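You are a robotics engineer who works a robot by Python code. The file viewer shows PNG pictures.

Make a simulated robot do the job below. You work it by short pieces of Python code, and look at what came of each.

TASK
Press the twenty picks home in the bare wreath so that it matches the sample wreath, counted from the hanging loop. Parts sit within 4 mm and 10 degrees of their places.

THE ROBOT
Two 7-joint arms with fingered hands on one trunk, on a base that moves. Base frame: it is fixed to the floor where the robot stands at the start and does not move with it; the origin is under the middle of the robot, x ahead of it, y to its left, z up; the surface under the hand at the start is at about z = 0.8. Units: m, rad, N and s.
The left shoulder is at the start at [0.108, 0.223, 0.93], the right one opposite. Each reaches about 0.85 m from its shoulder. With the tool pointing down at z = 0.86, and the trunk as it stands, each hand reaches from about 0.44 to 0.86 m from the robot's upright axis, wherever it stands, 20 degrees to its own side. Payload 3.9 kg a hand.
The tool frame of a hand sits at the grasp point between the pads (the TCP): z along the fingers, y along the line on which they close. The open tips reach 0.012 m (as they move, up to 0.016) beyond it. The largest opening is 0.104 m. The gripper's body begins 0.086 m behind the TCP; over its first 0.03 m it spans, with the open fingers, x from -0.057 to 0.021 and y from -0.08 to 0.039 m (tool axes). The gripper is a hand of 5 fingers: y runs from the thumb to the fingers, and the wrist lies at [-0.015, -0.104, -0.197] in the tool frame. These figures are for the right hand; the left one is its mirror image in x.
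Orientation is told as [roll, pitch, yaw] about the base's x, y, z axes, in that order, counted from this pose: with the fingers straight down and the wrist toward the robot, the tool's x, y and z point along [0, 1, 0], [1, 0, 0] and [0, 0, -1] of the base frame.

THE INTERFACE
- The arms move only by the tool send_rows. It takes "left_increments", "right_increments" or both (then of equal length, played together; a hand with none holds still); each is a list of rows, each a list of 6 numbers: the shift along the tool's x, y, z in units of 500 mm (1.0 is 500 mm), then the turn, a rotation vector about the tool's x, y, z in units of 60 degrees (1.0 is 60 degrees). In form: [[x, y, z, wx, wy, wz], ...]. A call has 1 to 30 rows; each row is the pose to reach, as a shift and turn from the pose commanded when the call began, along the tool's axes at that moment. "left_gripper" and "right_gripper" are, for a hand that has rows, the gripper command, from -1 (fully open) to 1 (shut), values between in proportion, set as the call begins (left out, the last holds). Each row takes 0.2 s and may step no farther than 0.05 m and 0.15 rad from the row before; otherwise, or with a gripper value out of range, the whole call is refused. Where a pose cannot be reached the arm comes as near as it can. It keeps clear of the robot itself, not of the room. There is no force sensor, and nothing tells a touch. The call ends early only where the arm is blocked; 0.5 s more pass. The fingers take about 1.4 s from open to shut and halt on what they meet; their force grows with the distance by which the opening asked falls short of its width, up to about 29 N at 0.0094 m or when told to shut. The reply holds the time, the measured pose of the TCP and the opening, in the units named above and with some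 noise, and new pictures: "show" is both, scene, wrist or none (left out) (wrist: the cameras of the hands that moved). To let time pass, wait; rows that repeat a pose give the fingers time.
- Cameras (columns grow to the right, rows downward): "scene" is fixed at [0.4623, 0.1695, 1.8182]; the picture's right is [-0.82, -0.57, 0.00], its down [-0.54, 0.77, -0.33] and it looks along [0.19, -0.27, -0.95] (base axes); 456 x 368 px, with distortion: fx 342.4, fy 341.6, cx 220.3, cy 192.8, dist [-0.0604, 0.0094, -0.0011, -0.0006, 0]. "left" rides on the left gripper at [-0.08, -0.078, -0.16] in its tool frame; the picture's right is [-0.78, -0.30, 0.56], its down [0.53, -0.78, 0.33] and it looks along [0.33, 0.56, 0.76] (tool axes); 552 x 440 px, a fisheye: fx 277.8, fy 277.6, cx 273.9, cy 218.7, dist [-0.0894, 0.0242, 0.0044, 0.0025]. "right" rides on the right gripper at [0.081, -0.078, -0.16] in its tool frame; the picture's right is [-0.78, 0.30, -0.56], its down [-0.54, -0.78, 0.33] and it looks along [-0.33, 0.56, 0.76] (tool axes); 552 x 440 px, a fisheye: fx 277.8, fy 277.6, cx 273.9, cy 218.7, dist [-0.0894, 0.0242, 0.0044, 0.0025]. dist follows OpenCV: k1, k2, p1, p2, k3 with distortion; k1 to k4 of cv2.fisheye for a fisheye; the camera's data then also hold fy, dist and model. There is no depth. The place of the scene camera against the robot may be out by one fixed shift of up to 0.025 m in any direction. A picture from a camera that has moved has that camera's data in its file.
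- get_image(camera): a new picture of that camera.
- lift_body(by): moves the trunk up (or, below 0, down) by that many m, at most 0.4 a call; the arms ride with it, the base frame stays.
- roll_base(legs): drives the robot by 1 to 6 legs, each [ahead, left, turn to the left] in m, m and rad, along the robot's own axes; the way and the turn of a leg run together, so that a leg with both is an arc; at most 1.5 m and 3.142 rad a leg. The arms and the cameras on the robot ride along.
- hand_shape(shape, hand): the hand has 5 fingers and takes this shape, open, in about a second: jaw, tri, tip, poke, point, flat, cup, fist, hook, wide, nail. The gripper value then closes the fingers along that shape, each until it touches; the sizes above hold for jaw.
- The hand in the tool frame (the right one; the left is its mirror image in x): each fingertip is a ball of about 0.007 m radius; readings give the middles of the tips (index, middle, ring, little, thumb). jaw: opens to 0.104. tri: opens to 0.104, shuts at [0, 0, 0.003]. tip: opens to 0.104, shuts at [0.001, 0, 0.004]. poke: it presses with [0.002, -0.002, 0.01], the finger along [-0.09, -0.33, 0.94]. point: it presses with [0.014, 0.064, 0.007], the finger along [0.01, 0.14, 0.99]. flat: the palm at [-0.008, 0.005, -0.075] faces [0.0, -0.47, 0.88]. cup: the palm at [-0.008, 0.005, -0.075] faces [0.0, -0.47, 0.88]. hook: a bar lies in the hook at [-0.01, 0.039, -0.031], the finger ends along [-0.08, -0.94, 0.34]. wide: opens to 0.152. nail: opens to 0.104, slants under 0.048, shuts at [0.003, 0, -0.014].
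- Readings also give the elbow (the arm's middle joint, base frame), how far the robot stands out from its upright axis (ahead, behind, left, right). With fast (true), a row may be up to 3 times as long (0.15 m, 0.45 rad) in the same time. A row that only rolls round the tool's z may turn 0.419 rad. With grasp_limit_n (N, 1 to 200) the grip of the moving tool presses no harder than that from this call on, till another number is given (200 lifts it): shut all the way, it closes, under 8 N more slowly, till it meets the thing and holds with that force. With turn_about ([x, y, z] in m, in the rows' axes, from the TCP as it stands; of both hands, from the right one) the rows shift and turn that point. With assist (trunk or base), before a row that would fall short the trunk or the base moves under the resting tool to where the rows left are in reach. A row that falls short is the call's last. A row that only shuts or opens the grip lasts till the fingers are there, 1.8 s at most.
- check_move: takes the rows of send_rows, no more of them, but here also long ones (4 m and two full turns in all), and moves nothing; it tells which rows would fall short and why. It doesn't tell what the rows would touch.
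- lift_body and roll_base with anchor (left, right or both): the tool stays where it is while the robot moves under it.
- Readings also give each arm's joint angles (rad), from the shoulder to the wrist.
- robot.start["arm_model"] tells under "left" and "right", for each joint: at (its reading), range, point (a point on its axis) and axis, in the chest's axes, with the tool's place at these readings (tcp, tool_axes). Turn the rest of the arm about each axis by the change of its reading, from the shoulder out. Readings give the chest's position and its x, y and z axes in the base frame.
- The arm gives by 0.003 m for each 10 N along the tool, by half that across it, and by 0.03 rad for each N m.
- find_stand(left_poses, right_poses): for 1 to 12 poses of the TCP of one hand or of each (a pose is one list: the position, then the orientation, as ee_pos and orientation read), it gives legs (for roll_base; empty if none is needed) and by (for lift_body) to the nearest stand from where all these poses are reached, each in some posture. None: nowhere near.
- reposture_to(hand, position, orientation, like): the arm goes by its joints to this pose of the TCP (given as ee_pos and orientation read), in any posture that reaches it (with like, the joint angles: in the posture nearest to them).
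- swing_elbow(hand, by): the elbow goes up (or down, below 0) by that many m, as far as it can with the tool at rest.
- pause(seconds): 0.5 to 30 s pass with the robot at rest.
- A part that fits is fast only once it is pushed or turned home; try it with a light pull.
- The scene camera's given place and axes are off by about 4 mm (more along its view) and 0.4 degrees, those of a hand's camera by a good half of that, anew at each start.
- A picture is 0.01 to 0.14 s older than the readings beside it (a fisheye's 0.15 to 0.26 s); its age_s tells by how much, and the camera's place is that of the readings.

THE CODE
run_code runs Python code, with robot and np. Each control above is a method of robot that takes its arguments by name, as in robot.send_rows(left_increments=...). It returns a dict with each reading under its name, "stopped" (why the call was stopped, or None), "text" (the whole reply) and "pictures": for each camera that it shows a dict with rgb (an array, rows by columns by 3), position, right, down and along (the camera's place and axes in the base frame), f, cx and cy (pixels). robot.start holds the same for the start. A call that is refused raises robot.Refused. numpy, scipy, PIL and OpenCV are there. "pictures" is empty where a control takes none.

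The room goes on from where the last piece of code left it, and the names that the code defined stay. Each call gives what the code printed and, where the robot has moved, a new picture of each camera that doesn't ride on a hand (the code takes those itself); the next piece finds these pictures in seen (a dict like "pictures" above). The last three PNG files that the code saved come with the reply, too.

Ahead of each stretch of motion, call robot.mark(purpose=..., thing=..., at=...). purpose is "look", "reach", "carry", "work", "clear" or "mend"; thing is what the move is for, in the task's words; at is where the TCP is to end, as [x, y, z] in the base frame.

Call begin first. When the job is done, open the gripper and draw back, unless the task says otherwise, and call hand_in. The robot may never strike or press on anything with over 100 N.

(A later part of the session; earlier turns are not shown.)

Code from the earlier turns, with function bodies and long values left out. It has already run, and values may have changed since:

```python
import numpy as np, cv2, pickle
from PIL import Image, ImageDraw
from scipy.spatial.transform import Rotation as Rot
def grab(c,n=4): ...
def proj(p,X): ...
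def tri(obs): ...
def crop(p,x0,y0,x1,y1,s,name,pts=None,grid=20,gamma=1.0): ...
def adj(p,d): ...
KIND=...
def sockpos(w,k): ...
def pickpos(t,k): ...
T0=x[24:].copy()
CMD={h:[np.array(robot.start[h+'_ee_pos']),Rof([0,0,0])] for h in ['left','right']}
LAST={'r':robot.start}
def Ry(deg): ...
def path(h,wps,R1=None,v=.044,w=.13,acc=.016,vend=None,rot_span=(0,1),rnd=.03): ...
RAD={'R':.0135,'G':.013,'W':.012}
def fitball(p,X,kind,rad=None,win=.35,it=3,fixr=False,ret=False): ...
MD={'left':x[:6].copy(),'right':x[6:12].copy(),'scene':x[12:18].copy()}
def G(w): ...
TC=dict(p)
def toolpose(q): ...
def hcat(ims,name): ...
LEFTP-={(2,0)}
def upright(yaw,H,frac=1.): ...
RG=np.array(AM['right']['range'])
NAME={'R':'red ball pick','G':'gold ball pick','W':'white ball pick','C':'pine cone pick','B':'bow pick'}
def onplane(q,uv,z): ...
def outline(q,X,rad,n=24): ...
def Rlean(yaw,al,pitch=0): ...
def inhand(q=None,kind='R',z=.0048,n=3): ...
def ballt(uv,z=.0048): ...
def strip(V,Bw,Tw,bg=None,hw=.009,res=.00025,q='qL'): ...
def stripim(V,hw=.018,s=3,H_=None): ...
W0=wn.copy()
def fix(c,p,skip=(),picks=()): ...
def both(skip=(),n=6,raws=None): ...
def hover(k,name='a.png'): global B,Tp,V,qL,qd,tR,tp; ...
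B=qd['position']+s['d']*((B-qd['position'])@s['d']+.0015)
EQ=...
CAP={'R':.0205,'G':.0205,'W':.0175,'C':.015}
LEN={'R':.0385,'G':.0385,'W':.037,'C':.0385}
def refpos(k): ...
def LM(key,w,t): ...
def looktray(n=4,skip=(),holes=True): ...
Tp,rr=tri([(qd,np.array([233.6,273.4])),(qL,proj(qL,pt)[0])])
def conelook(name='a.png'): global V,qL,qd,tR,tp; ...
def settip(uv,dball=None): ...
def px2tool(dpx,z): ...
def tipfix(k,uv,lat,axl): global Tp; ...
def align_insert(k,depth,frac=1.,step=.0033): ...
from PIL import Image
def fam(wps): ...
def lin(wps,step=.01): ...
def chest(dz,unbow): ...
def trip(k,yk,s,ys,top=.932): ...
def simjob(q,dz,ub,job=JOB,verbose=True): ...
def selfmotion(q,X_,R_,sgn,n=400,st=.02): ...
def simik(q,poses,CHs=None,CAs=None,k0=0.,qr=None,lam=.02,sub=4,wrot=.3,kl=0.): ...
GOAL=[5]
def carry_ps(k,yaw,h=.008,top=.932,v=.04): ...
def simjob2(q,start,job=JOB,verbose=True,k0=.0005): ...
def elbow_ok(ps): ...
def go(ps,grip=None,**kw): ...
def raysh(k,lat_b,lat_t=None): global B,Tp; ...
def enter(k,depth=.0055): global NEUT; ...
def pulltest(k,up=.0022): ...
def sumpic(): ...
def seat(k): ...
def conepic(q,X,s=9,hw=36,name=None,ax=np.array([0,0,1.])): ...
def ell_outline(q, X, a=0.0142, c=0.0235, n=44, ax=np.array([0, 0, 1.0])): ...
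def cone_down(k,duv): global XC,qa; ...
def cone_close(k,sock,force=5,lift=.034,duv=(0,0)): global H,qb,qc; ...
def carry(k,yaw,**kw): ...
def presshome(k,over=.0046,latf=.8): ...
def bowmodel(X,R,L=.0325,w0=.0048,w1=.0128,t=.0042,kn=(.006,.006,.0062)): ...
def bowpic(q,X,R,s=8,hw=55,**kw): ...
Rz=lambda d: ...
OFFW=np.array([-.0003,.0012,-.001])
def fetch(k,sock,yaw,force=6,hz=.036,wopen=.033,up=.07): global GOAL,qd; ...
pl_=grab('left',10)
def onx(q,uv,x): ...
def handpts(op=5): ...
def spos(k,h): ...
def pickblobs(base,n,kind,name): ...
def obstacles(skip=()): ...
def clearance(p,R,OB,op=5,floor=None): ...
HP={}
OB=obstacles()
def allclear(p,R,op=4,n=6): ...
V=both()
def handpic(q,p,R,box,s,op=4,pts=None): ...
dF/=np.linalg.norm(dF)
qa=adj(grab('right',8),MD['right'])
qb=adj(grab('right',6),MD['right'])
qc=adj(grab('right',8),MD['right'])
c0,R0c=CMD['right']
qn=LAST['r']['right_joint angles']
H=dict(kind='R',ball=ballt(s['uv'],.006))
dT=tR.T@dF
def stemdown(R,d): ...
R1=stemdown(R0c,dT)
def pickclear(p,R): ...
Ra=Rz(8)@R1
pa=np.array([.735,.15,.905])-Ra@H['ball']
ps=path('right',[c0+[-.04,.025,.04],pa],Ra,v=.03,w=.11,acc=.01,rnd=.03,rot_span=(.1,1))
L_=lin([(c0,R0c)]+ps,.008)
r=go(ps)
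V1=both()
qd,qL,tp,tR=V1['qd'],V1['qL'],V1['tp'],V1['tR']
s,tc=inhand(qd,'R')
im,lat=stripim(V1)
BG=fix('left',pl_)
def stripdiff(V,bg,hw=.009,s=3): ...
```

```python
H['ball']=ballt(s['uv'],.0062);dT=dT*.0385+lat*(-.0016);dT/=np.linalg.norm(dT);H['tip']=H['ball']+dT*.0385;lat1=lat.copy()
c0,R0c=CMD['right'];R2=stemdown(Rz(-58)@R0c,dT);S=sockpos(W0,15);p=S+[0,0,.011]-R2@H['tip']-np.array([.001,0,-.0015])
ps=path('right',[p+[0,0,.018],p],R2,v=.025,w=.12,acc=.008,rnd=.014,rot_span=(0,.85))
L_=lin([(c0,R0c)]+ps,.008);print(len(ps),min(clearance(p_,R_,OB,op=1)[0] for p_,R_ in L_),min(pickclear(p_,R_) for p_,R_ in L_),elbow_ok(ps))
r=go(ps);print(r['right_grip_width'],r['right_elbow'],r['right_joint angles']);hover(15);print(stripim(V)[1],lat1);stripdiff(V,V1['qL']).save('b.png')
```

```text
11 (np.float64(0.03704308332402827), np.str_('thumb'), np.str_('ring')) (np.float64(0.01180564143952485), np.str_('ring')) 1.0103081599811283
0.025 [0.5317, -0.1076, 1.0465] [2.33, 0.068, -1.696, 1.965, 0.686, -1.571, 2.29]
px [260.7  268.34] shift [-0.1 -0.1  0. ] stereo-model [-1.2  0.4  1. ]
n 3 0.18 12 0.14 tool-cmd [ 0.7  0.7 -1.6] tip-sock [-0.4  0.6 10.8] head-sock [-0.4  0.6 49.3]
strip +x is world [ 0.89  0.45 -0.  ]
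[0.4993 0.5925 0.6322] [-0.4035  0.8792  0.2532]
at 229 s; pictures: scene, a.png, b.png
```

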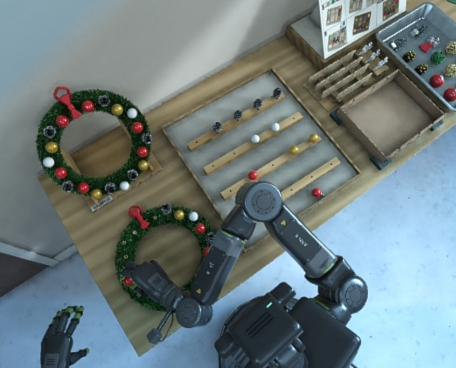

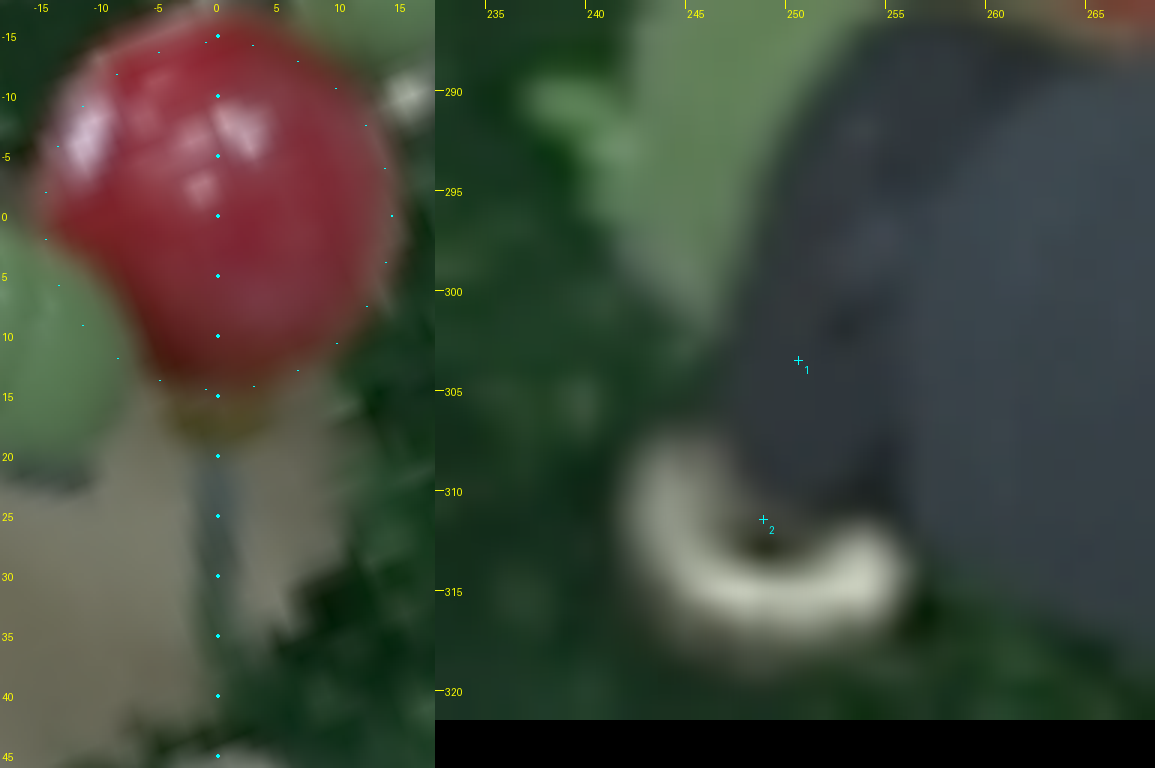

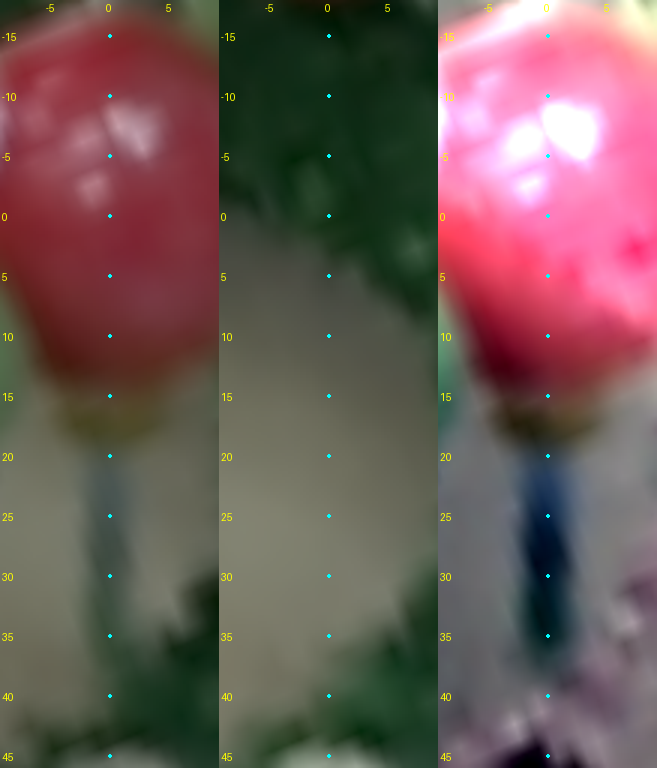

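```python
ok=enter(15,.007);print(ok,LAST['r']['right_grip_width'],clearance(tp-[0,0,.0135],tR,OB,op=0))
u=proj(qL,sockpos(W0,15))[0].round().astype(int);crop(qL,u[0]-40,u[1]-55,u[0]+40,u[1]+20,10,'b.png',gamma=.7,grid=10,pts=proj(qL,[B,Tp,sockpos(W0,15)]))
```

```text
px [260.61 267.63] shift [ 0.3  0.4 -0.1] stereo-model [-0.9  0.3  0.8]
n 3 0.14 11 0.13 tool-cmd [ 0.4  0.4 -0.2] tip-sock [ 0.1 -0.2 -5.3] head-sock [ 0.1 -0.1 33.2]
strip +x is world [ 0.89  0.45 -0.  ]
ENTER True shift 0.5 give 1.4 depth 5.3
True 0.0232 ((np.float64(0.006562686590405915), np.str_('thumb'), np.str_('ring')), (np.float64(0.03483300132919187), np.str_('thumb')))
at 231 s; pictures: scene, a.png, b.png
```

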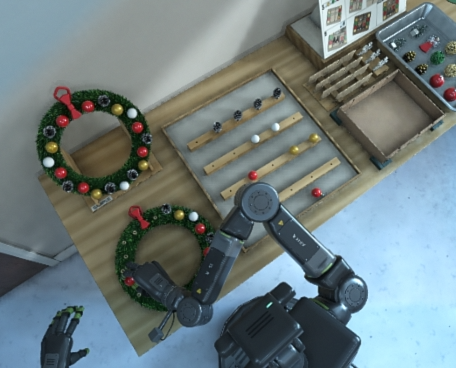

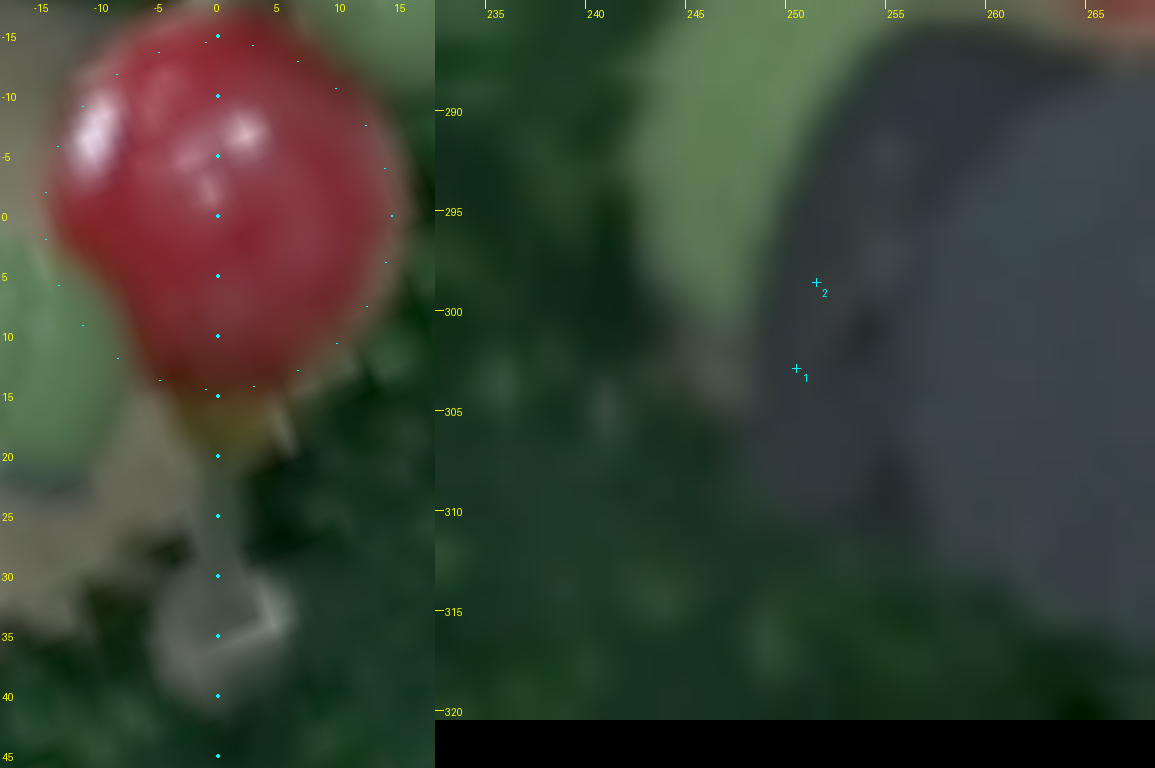

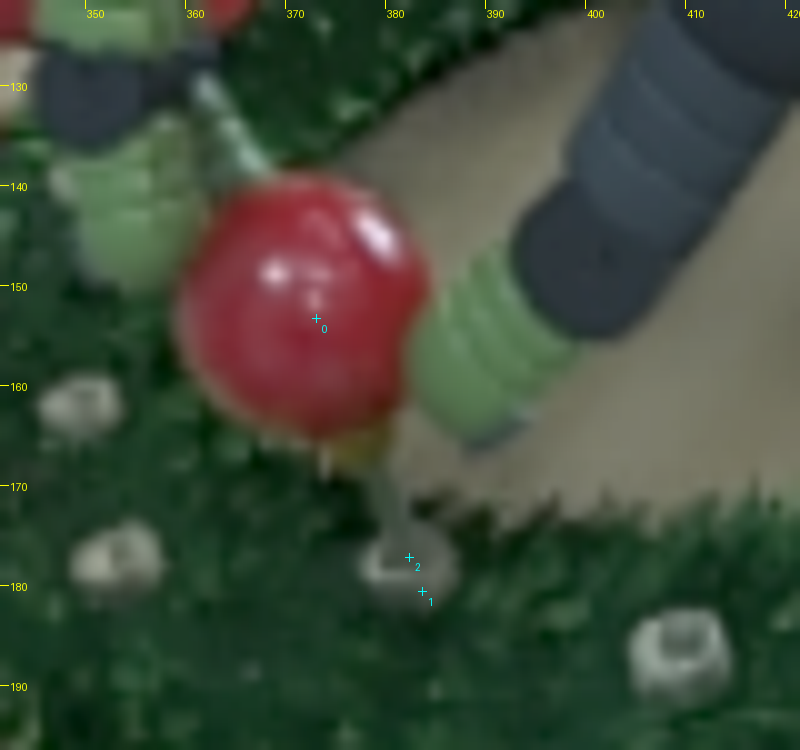

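```python
ok=presshome(15,over=.0046);print(ok)
if ok: print(pulltest(15))
sumpic()
u=proj(qL,sockpos(W0,15))[0].round().astype(int);crop(qL,u[0]-40,u[1]-55,u[0]+40,u[1]+20,10,'b.png',gamma=.7,grid=10,pts=list(outline(qL,sockpos(W0,15)+[0,0,.0183],.0145,10)))
```

```text
px [260.97 265.77] shift [ 0.4  1.2 -0.4] stereo-model [0. 0. 0.]
n 2 0.05 10 0.12 tool-cmd [0.1 0.5 2.5] tip-sock [  0.8  -0.  -20.3] head-sock [ 0.6 -0.  18.2]
strip +x is world [0.89 0.45 0.01]
PRESS True give 3.4 h 18.2 w 0.0232
True
px [260.7 266.3] shift [-0.  -0.4  0.2] stereo-model [-0.  0.  0.]
n 2 0.08 10 0.09 tool-cmd [-0.1  0.8 -2.2] tip-sock [  0.1   0.3 -19.9] head-sock [ 0.1  0.4 18.6]
strip +x is world [ 0.89  0.45 -0.  ]
PULL True give -1.4 h 18.6 w 0.0226
True
at 234 s; pictures: scene, a.png, b.png
```

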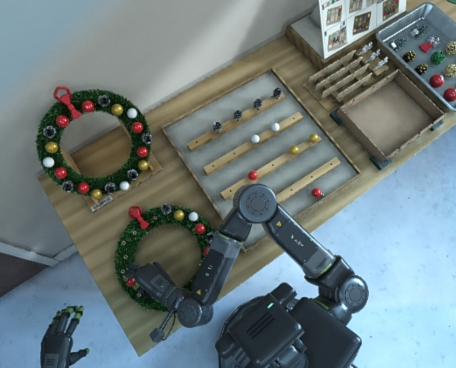

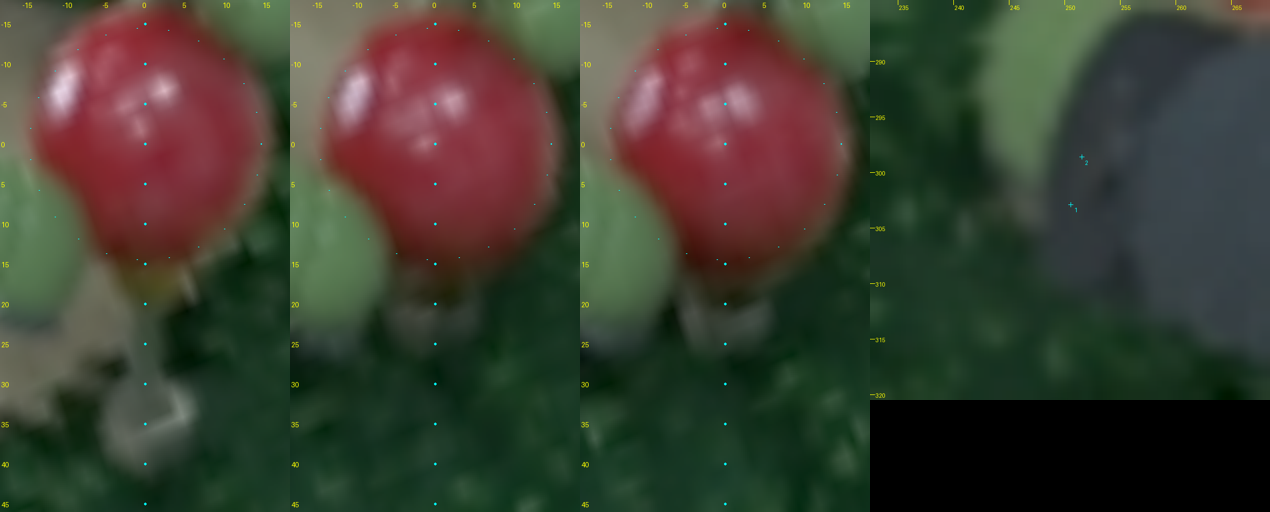

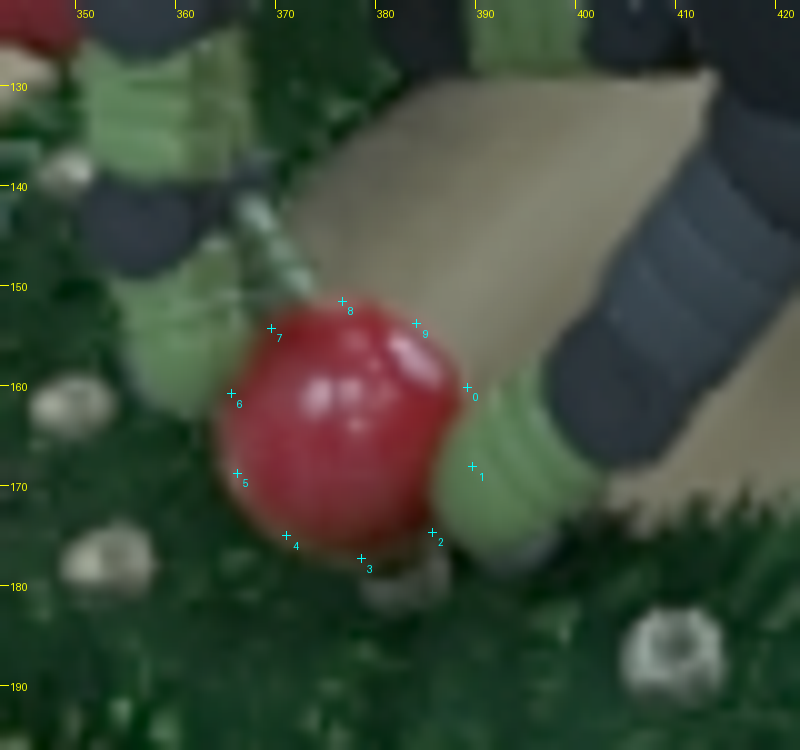

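```python
for kk in 'RG':EQ[kk]=np.array([.0008,-.0005,.0065])
EQ['W']=np.array([.0006,-.0005,.0063])
def take(k,force=6,lift=.034):
    global qd,qa,qb,qc,H
    kind=KIND[k];X=refpos(k);tp,tR=toolpose(qd);c,R=CMD['right']
    s=fitball(qd,X,kind);Xm=onplane(qd,s['uv'],X[2]);d=Xm-tp-tR@EQ[kind];zk=X[2]+EQ[kind][2]-c[2];d[2]=.35*d[2]+.65*zk
    go(path('right',[c+d]));qa=looktray(skip=[k]);tp,tR=toolpose(qa);c,R=CMD['right']
    zt=np.mean([tp[2],c[2],LAST['r']['right_ee_pos'][2]])-X[2];sa=fitball(qa,X,kind);b=ballt(sa['uv'],zt);e=b-EQ[kind]
    print('open px',sa['uv'].round(1),'n',len(qa['o']),'err',(e*1e3).round(1),'z pnp/cmd/read',[round((z-X[2])*1e3,1) for z in (tp[2],c[2],LAST['r']['right_ee_pos'][2])])
    if np.hypot(*e[:2])>.0015 or e[2]<-.001 or e[2]>.0016:
        go([(c+R@e,R)]);c=CMD['right'][0];zt=EQ[kind][2];qa=looktray(skip=[k]);print('corrected',fitball(qa,X,kind)['uv'].round(1))
    r=go([(c,R),(c,R)],G(CAP[kind]),grasp_limit_n=force);LEFTP.discard(k);qb=looktray();print('closed',r['right_grip_width'],np.array(r['right_fingertips'])[[0,1,4],1]*1e3)
    robot.mark(purpose='carry',thing=f'{NAME[kind]} to socket {GOAL[0]}',at=(sockpos(W0,GOAL[0])+[0,0,.024]).tolist())
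    r=go([(c+[0,0,z],R) for z in np.array([.12,.3,.53,.77,1])*lift]);qc=looktray(n=8);print('lifted',r['right_grip_width'],np.array(r['right_fingertips'])[[0,1,4],1]*1e3)
    s,tc=inhand(qc,kind);H=dict(kind=kind,ball=ballt(s['uv'],zt));print('closed px',inhand(qb,kind)[0]['uv'].round(1),'lifted px',s['uv'].round(1),'dist',round(RAD[kind]/np.sin(s['al']),4))
    H['tip']=H['ball']+[0,0,LEN[kind]];tc=adj(TC,MD['right']);u=proj(tc,H['tip'])[0];print('tip px if straight',u.round(1),H['ball']*1e3)
    v=u.round().astype(int);hcat([crop(qb,225,230,300,305,6,None,gamma=.7,grid=0),crop(qc,v[0]-10,v[1]-10,v[0]+11,v[1]+11,24,None,gamma=.8,grid=2,pts=[u])],'a.png')
def carry_ps(k,yaw,h=.008,top=.938,v=.034):
    S=sockpos(W0,k);R=upright(yaw,H);tgt=S+[0,0,h]-R@H['tip']-OFFW;c=CMD['right'][0];top+=H['tip'][2]-.044
    return path('right',[np.r_[c[:2],top],np.r_[tgt[:2],top],tgt],R,v=v,acc=.009,rnd=[.035,.035],rot_span=(.03,.9))
def carry(k,yaw,**kw): return go(carry_ps(k,yaw,**kw))
OB=obstacles(skip=(15,));k=(0,1);X=pickpos(T0,k);c,Rc=CMD['right'];a=c-Rc[:,2]*.035
ps=[(c.copy(),Rc.copy())]+path('right',[a,np.r_[a[:2]+[-.01,-.02],.95],np.r_[X[:2],.935],X+[0,0,.036]],Ry(10),rnd=[.012,.04,.028],rot_span=(.13,.85))
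print(len(ps),min(clearance(p_,R_,OB,op=5)[0] for p_,R_ in lin(ps,.01)[:-8]),elbow_ok(ps))
robot.mark(purpose='reach',thing='red ball pick',at=(X+[0,0,.006]).tolist());go(ps,G(.033),grasp_limit_n=12)
qd=looktray();qA=qd;GOAL=[1];take(k);print(LAST['r']['right_joint angles'],LAST['r']['right_elbow'])
```

```text
17 (np.float64(0.008826704759157334), np.str_('thumb'), np.str_('ring')) 1.0079140873122479
open px [260.7 268.7] n 5 err [-0.5 -0.4 -1. ] z pnp/cmd/read [np.float64(5.2), np.float64(6.3), np.float64(5.0)]
corrected [261.6 268.8]
closed 0.0278 [ 18.5  19.3 -19.6]
lifted 0.0278 [ 18.5  19.3 -19.6]
closed px [261.3 267.4] lifted px [261.3 267.5] dist 0.1999
tip px if straight [237.2 276. ] [-0.2003  0.6617  6.5   ]
[2.335, 1.548, -1.286, 2.307, 1.737, -1.494, 0.518] [0.215, -0.3938, 0.9391]
at 244 s; pictures: scene, a.png
```

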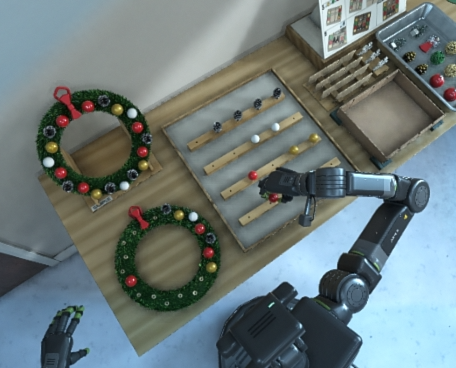

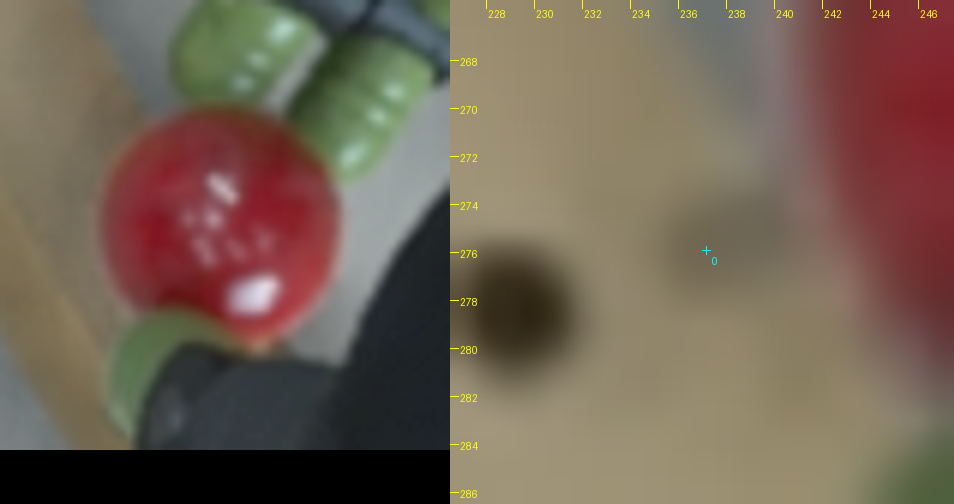

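```python
settip([237.4,275.6]);r=carry(1,12,top=.942);print(r['right_joint angles'],r['right_elbow'],r['right_grip_width']);hover(1)
```

```text
tip-head [ 0.6 -0.2 38.5]
[2.215, 0.456, -1.475, 1.555, 1.349, -1.339, 0.803] [0.5051, -0.2276, 1.0122] 0.0268
px [260.97 267.92] shift [ 0.  -0.3  0.2] stereo-model [-0.6  0.4  1. ]
n 7 0.12 16 0.16 tool-cmd [-0.3  1.2 -1.4] tip-sock [-0.4 -0.1  7.4] head-sock [-0.4 -0.1 45.9]
strip +x is world [ 0.92  0.4  -0.  ]
at 247 s; pictures: scene, a.png
```

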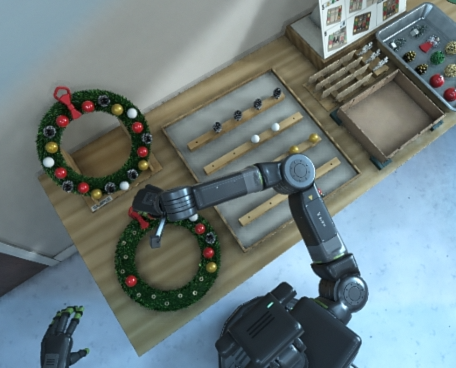

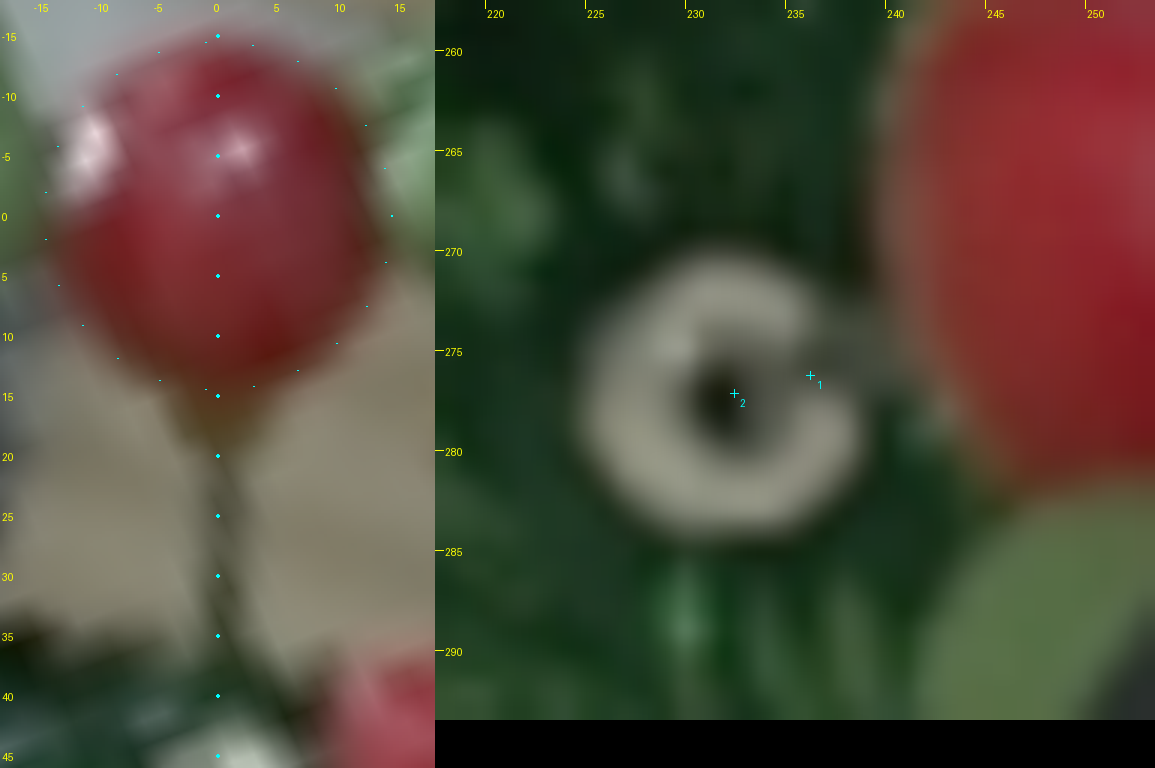

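```python
OB=obstacles();print(clearance(tp-[0,0,(B-sockpos(W0,1))[2]-.0183],tR,OB,op=5));print(seat(1))
```

```text
((np.float64(0.005703562296250277), np.str_('index'), np.str_('bow')), (np.float64(0.04324765851820933), np.str_('index')))
px [261.3  267.64] shift [-0.1  0.2 -0.2] stereo-model [-1.   0.6  1.6]
n 7 0.12 16 0.19 tool-cmd [-0.1  1.5 -2.5] tip-sock [ 0.5  0.3 -6.4] head-sock [ 0.5  0.3 32.1]
strip +x is world [ 0.92  0.4  -0.  ]
ENTER True shift 0.3 give -1.1 depth 6.4
px [261.22 267.45] shift [0.1 0.1 0. ] stereo-model [-1.5  1.   2.6]
n 7 0.13 16 0.16 tool-cmd [-0.5  0.8  1.9] tip-sock [ -0.1  -0.4 -21. ] head-sock [-0.2 -0.4 17.5]
strip +x is world [0.92 0.4  0.  ]
PRESS True give 3.8 h 17.5 w 0.0236
px [260.79 267.84] shift [ 0.1 -0.3  0.2] stereo-model [-1.3  0.9  2.3]
n 7 0.16 16 0.16 tool-cmd [-0.1  1.1 -3.1] tip-sock [ -0.4  -0.2 -20.2] head-sock [-0.2 -0.2 18.3]
strip +x is world [ 0.92  0.4  -0.  ]
PULL True give -1.2 h 18.3 w 0.0223
True
at 252 s; pictures: scene, a.png
```

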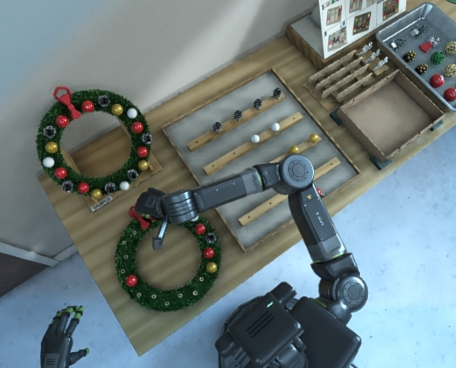

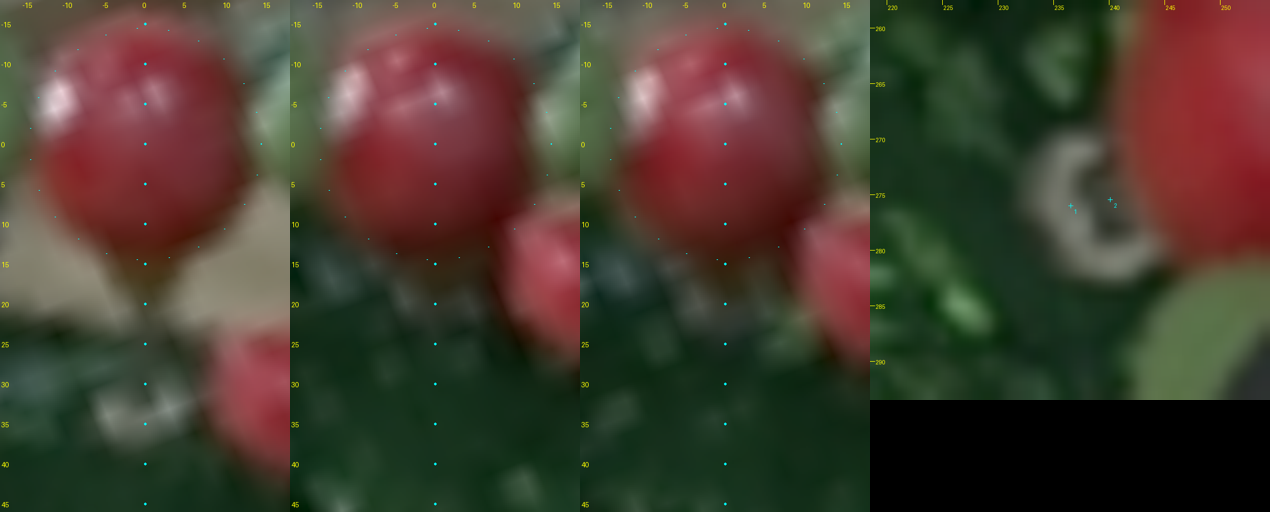

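```python
XA=np.array([.4207,-.3034,.824]);u=proj(qA,XA)[0];print(u,qA['position']);v=u.round().astype(int)
ps_=grab('scene',8);qs_=adj(ps_,MD['scene']);z=proj(qs_,XA)[0].round().astype(int)
w=proj(BG,XA)[0].round().astype(int)
crop(qA,v[0]-70,v[1]-70,v[0]+70,min(440,v[1]+70),7,'a.png',gamma=.7,grid=10,pts=[u])
hcat([crop(qA,0,0,552,440,2,None,gamma=.7,grid=50),crop(BG,w[0]-40,w[1]-30,w[0]+30,w[1]+70,7,None,gamma=.7,grid=10,pts=proj(BG,XA))],'b.png')
```

```text
[269.7169 421.6581] [ 0.4293 -0.1309  1.0448]
at 252 s; pictures: a.png, b.png
```

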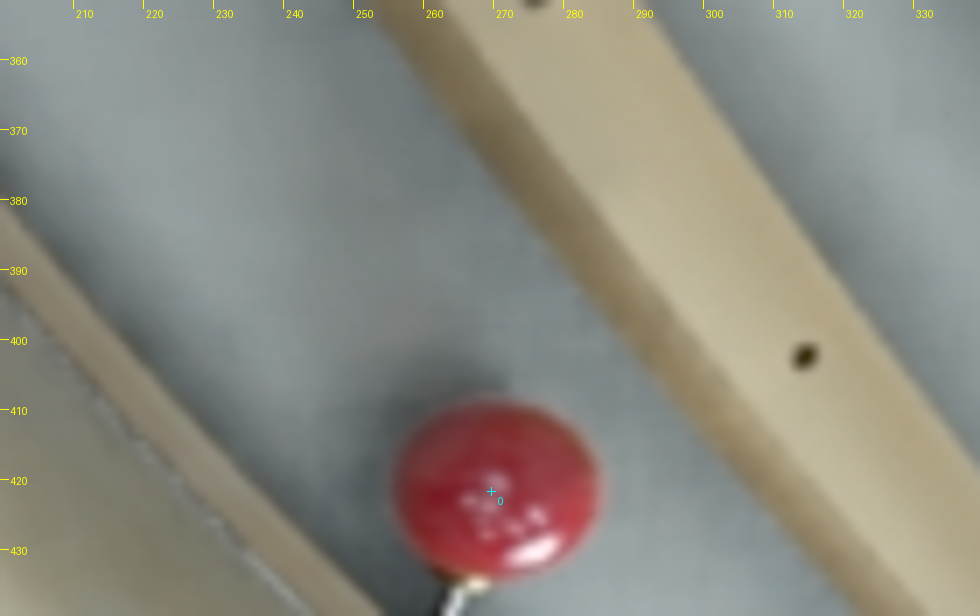

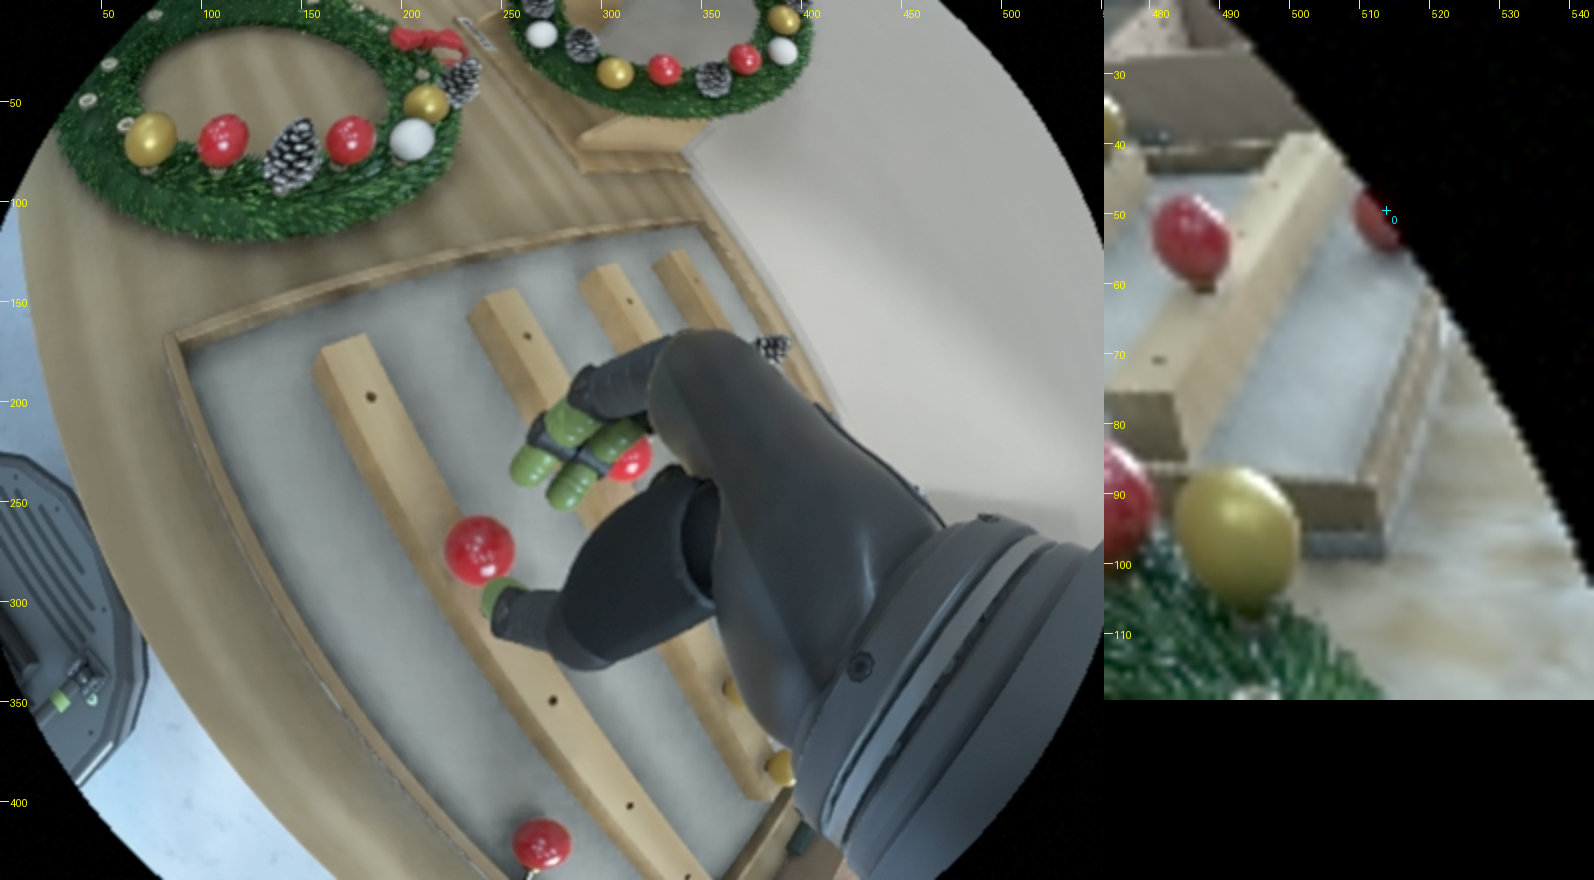

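```python
Xc_,rr=tri([(qA,np.array([82.5,166.8])),(BG,np.array([512.5,88.6]))]);print('rim corner',Xc_,rr)
zr=Xc_[2];uT=np.array([np.cos(T0[2]),np.sin(T0[2]),0]);vT=np.array([uT[1],-uT[0],0])
for nm,uv,z_ in [('rim in',(200,379.5),zr),('rim in',(254,439),zr),('rim out',(200,390),zr),('rack top near',(263.5,352),.831),('rack top near',(331,438),.831),('rack foot',(253.5,354),.8095),('rack far',(293,353),.831)]:
    P_=onplane(qA,np.array(uv,float),z_);print(nm,round((P_-XA)@uT*1e3,1),round((P_-XA)@vT*1e3,1))
s=fitball(qA,XA,'R');print(s['uv'],onplane(qA,s['uv'],.824), onplane(qA,np.array([263.6,439.]),.8145)-XA)
```

```text
rim corner [ 0.5016 -0.0231  0.8201] [array([-1.8,  1.2]), array([-1. , -0.2])]
rim in -23.7 -80.0
rim in -24.1 6.4
rim out -30.0 -72.0
rack top near 37.4 -68.0
rack top near 36.9 79.9
rack foot 36.8 -63.8
rack far 62.3 -46.0
[270.5281 421.7107] [ 0.421  -0.3043  0.824 ] [-0.0219 -0.0118 -0.0095]
at 252 s; pictures: none, as the robot has not moved
```

```python
XA=np.array([.421,-.3043,.824]);dA=np.array([np.cos(np.radians(-152))*np.cos(.35),np.sin(np.radians(-152))*np.cos(.35),-np.sin(.35)])
def trayclear(p,R,op=4):
    P,N=HP[op] if op in HP else HP.setdefault(op,handpts(op));Wp=p+P[:,:3]@R.T;u=(Wp-XA)@uT;z=Wp[:,2];best=[]
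    for nm,u0,u1,zt in [('rim',-.030,-.024,.8215),('rack0',.037,.062,.831),('rack1',.137,.162,.831),('felt',-.03,.4,.8095),('table',-.12,.4,.799)]:
        D=np.hypot(np.maximum(0,np.maximum(u0-u,u-u1)),np.maximum(0,z-zt))-P[:,3];best.append((round(D.min()*1e3,1),N[D.argmin()],nm))
    return min(best)
c0,R0c=CMD['right'];qn=LAST['r']['right_joint angles'];bt=np.array([.0008,-.0005,.0065]);cand=[]
for yaw in list(range(-90,-29,10))+list(range(80,131,10)):
  for al in (0,10,20,30,40):
    for pt in (-20,-10,0,10,20):
        R_=Rlean(yaw,al if yaw<0 else -al,pt);d=R_.T@dA;p=XA-R_@bt;cl=trayclear(p,R_)
        if cl[0]<1.5 or abs(d[1])>.5 or d[2]<.5:continue
        o=simik(qn,lin([(c0,R0c),(np.r_[c0[:2],.94],R0c),(p-R_[:,2]*.06+[0,0,.05],R_),(p,R_)],.03)[::2]+[(p,R_)],k0=.0005,kl=.03,sub=3);Q=np.array([a[0] for a in o]);err=max(a[1] for a in o)
        cand.append((round(np.degrees(np.arccos(d[2]))),yaw,al,pt,cl,d.round(2),round(err,3),np.minimum(Q-RG[:,0],RG[:,1]-Q).min().round(2),Q[-1].round(2),o[-1][2].round(2)))
for a in sorted(cand,key=lambda a:(a[6]>.002,a[0]))[:30]:print(*a)
```

```text
26 -90 40 20 (np.float64(1.8), np.str_('index'), 'rack0') [-0.41  0.14  0.9 ] 0.067 0.0 [ 2.94  0.89 -2.57  2.32  1.57 -2.01  2.04] [ 0.33 -0.33  1.1 ]
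35 -90 30 20 (np.float64(3.6), np.str_('thumb'), 'felt') [-0.55  0.17  0.82] 0.088 0.0 [ 2.97  0.99 -2.57  2.4   1.51 -2.01  2.15] [ 0.31 -0.34  1.08]
37 -80 30 20 (np.float64(1.8), np.str_('thumb'), 'rim') [-0.6   0.02  0.8 ] 0.098 0.0 [ 2.97  1.06 -2.57  2.5   1.38 -2.01  2.04] [ 0.29 -0.36  1.07]
38 -80 30 10 (np.float64(1.6), np.str_('index'), 'rack0') [-0.6   0.16  0.78] 0.091 0.0 [ 2.97  1.17 -2.57  2.4   1.46 -2.01  1.94] [ 0.28 -0.37  1.04]
39 -90 30 10 (np.float64(4.0), np.str_('index'), 'rack0') [-0.55  0.31  0.78] 0.1 0.0 [ 2.97  1.1  -2.57  2.3   1.57 -2.01  2.06] [ 0.29 -0.36  1.06]
40 110 30 0 (np.float64(2.6), np.str_('index'), 'rim') [ 0.63 -0.13  0.76] 0.084 0.0 [ 2.53  1.36 -2.08  1.66  2.36 -2.01 -1.36] [ 0.27 -0.39  0.97]
40 120 30 0 (np.float64(2.0), np.str_('index'), 'rim') [0.64 0.03 0.77] 0.079 0.0 [ 2.71  1.29 -2.32  1.71  2.34 -2.01 -1.53] [ 0.27 -0.38  0.99]
42 100 30 0 (np.float64(4.0), np.str_('index'), 'rim') [ 0.6  -0.29  0.74] 0.081 0.0 [ 2.32  1.42 -1.82  1.63  2.37 -2.01 -1.22] [ 0.25 -0.39  0.95]
43 110 30 10 (np.float64(1.7), np.str_('thumb'), 'rack0') [ 0.63 -0.26  0.73] 0.098 0.0 [ 2.34  1.38 -1.92  1.54  2.46 -2.01 -1.35] [ 0.27 -0.39  0.96]
44 -90 20 20 (np.float64(3.1), np.str_('thumb'), 'felt') [-0.66  0.21  0.72] 0.107 0.0 [ 2.97  1.1  -2.57  2.48  1.45 -2.01  2.26] [ 0.29 -0.36  1.06]
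45 -90 30 0 (np.float64(1.8), np.str_('index'), 'rack0') [-0.55  0.44  0.71] 0.102 0.0 [ 2.97  1.2  -2.57  2.21  1.63 -2.01  1.99] [ 0.27 -0.37  1.03]
45 90 30 0 (np.float64(4.8), np.str_('middle'), 'felt') [ 0.55 -0.44  0.71] 0.066 0.0 [ 2.13  1.48 -1.59  1.61  2.38 -2.01 -1.09] [ 0.24 -0.39  0.94]
46 -80 20 20 (np.float64(1.8), np.str_('thumb'), 'rim') [-0.72  0.06  0.69] 0.111 0.0 [ 2.97  1.22 -2.57  2.51  1.29 -2.01  2.09] [ 0.27 -0.37  1.03]
47 100 30 10 (np.float64(4.3), np.str_('thumb'), 'rack0') [ 0.6  -0.42  0.68] 0.08 0.0 [ 2.11  1.44 -1.64  1.53  2.47 -2.01 -1.22] [ 0.25 -0.39  0.94]
48 -90 20 10 (np.float64(6.8), np.str_('thumb'), 'felt') [-0.66  0.33  0.67] 0.113 0.0 [ 2.97  1.25 -2.52  2.4   1.5  -2.01  2.15] [ 0.26 -0.38  1.02]
48 -80 20 10 (np.float64(3.9), np.str_('thumb'), 'rim') [-0.72  0.18  0.67] 0.105 0.0 [ 2.97  1.34 -2.41  2.48  1.38 -2.01  1.96] [ 0.25 -0.38  1.  ]
48 80 20 -10 (np.float64(2.6), np.str_('middle'), 'felt') [ 0.58 -0.47  0.67] 0.042 0.0 [ 2.06  1.57 -1.41  1.77  2.24 -2.   -1.  ] [ 0.21 -0.39  0.93]
51 -80 20 0 (np.float64(2.0), np.str_('index'), 'rack0') [-0.72  0.29  0.63] 0.092 0.0 [ 2.97  1.41 -2.3   2.37  1.46 -2.01  1.87] [ 0.23 -0.39  0.98]
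51 100 20 0 (np.float64(2.6), np.str_('index'), 'rim') [ 0.72 -0.29  0.63] 0.065 0.0 [ 2.14  1.51 -1.55  1.69  2.33 -2.01 -1.28] [ 0.23 -0.39  0.94]
53 -90 10 20 (np.float64(2.8), np.str_('thumb'), 'felt') [-0.76  0.25  0.6 ] 0.123 0.0 [ 2.97  1.23 -2.57  2.51  1.37 -2.01  2.35] [ 0.27 -0.38  1.02]
53 -90 20 0 (np.float64(5.5), np.str_('index'), 'rack0') [-0.66  0.44  0.61] 0.102 0.0 [ 2.97  1.36 -2.39  2.3   1.55 -2.01  2.05] [ 0.24 -0.39  0.99]
53 90 20 0 (np.float64(4.7), np.str_('index'), 'rim') [ 0.66 -0.44  0.61] 0.052 0.0 [ 2.    1.56 -1.39  1.69  2.34 -2.01 -1.17] [ 0.21 -0.39  0.93]
53 110 20 10 (np.float64(3.8), np.str_('thumb'), 'rack0') [ 0.76 -0.24  0.61] 0.091 0.0 [ 2.18  1.46 -1.66  1.59  2.44 -2.01 -1.42] [ 0.24 -0.39  0.94]
55 100 20 10 (np.float64(6.3), np.str_('thumb'), 'felt') [ 0.72 -0.39  0.57] 0.077 0.0 [ 1.98  1.52 -1.44  1.59  2.45 -2.01 -1.31] [ 0.23 -0.39  0.93]
56 -80 10 20 (np.float64(1.6), np.str_('thumb'), 'rim') [-0.82  0.1   0.56] 0.116 0.0 [ 2.97  1.4  -2.39  2.51  1.15 -2.01  2.06] [ 0.24 -0.39  0.98]
56 80 10 -10 (np.float64(4.2), np.str_('index'), 'rim') [ 0.67 -0.49  0.56] 0.025 0.0 [ 2.    1.67 -1.29  1.87  2.2  -1.89 -1.08] [ 0.18 -0.39  0.93]
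57 -90 10 10 (np.float64(6.7), np.str_('thumb'), 'felt') [-0.76  0.35  0.55] 0.116 0.0 [ 2.97  1.39 -2.33  2.48  1.42 -2.01  2.19] [ 0.24 -0.39  0.99]
58 -80 10 10 (np.float64(3.9), np.str_('thumb'), 'rim') [-0.82  0.2   0.54] 0.106 0.0 [ 2.95  1.49 -2.19  2.51  1.28 -2.01  1.94] [ 0.22 -0.39  0.96]
59 80 0 -20 (np.float64(1.8), np.str_('index'), 'felt') [ 0.74 -0.43  0.52] 0.022 0.0 [ 2.1   1.72 -1.3   2.06  2.05 -1.84 -1.05] [ 0.16 -0.38  0.93]
at 252 s; pictures: none, as the robot has not moved
```

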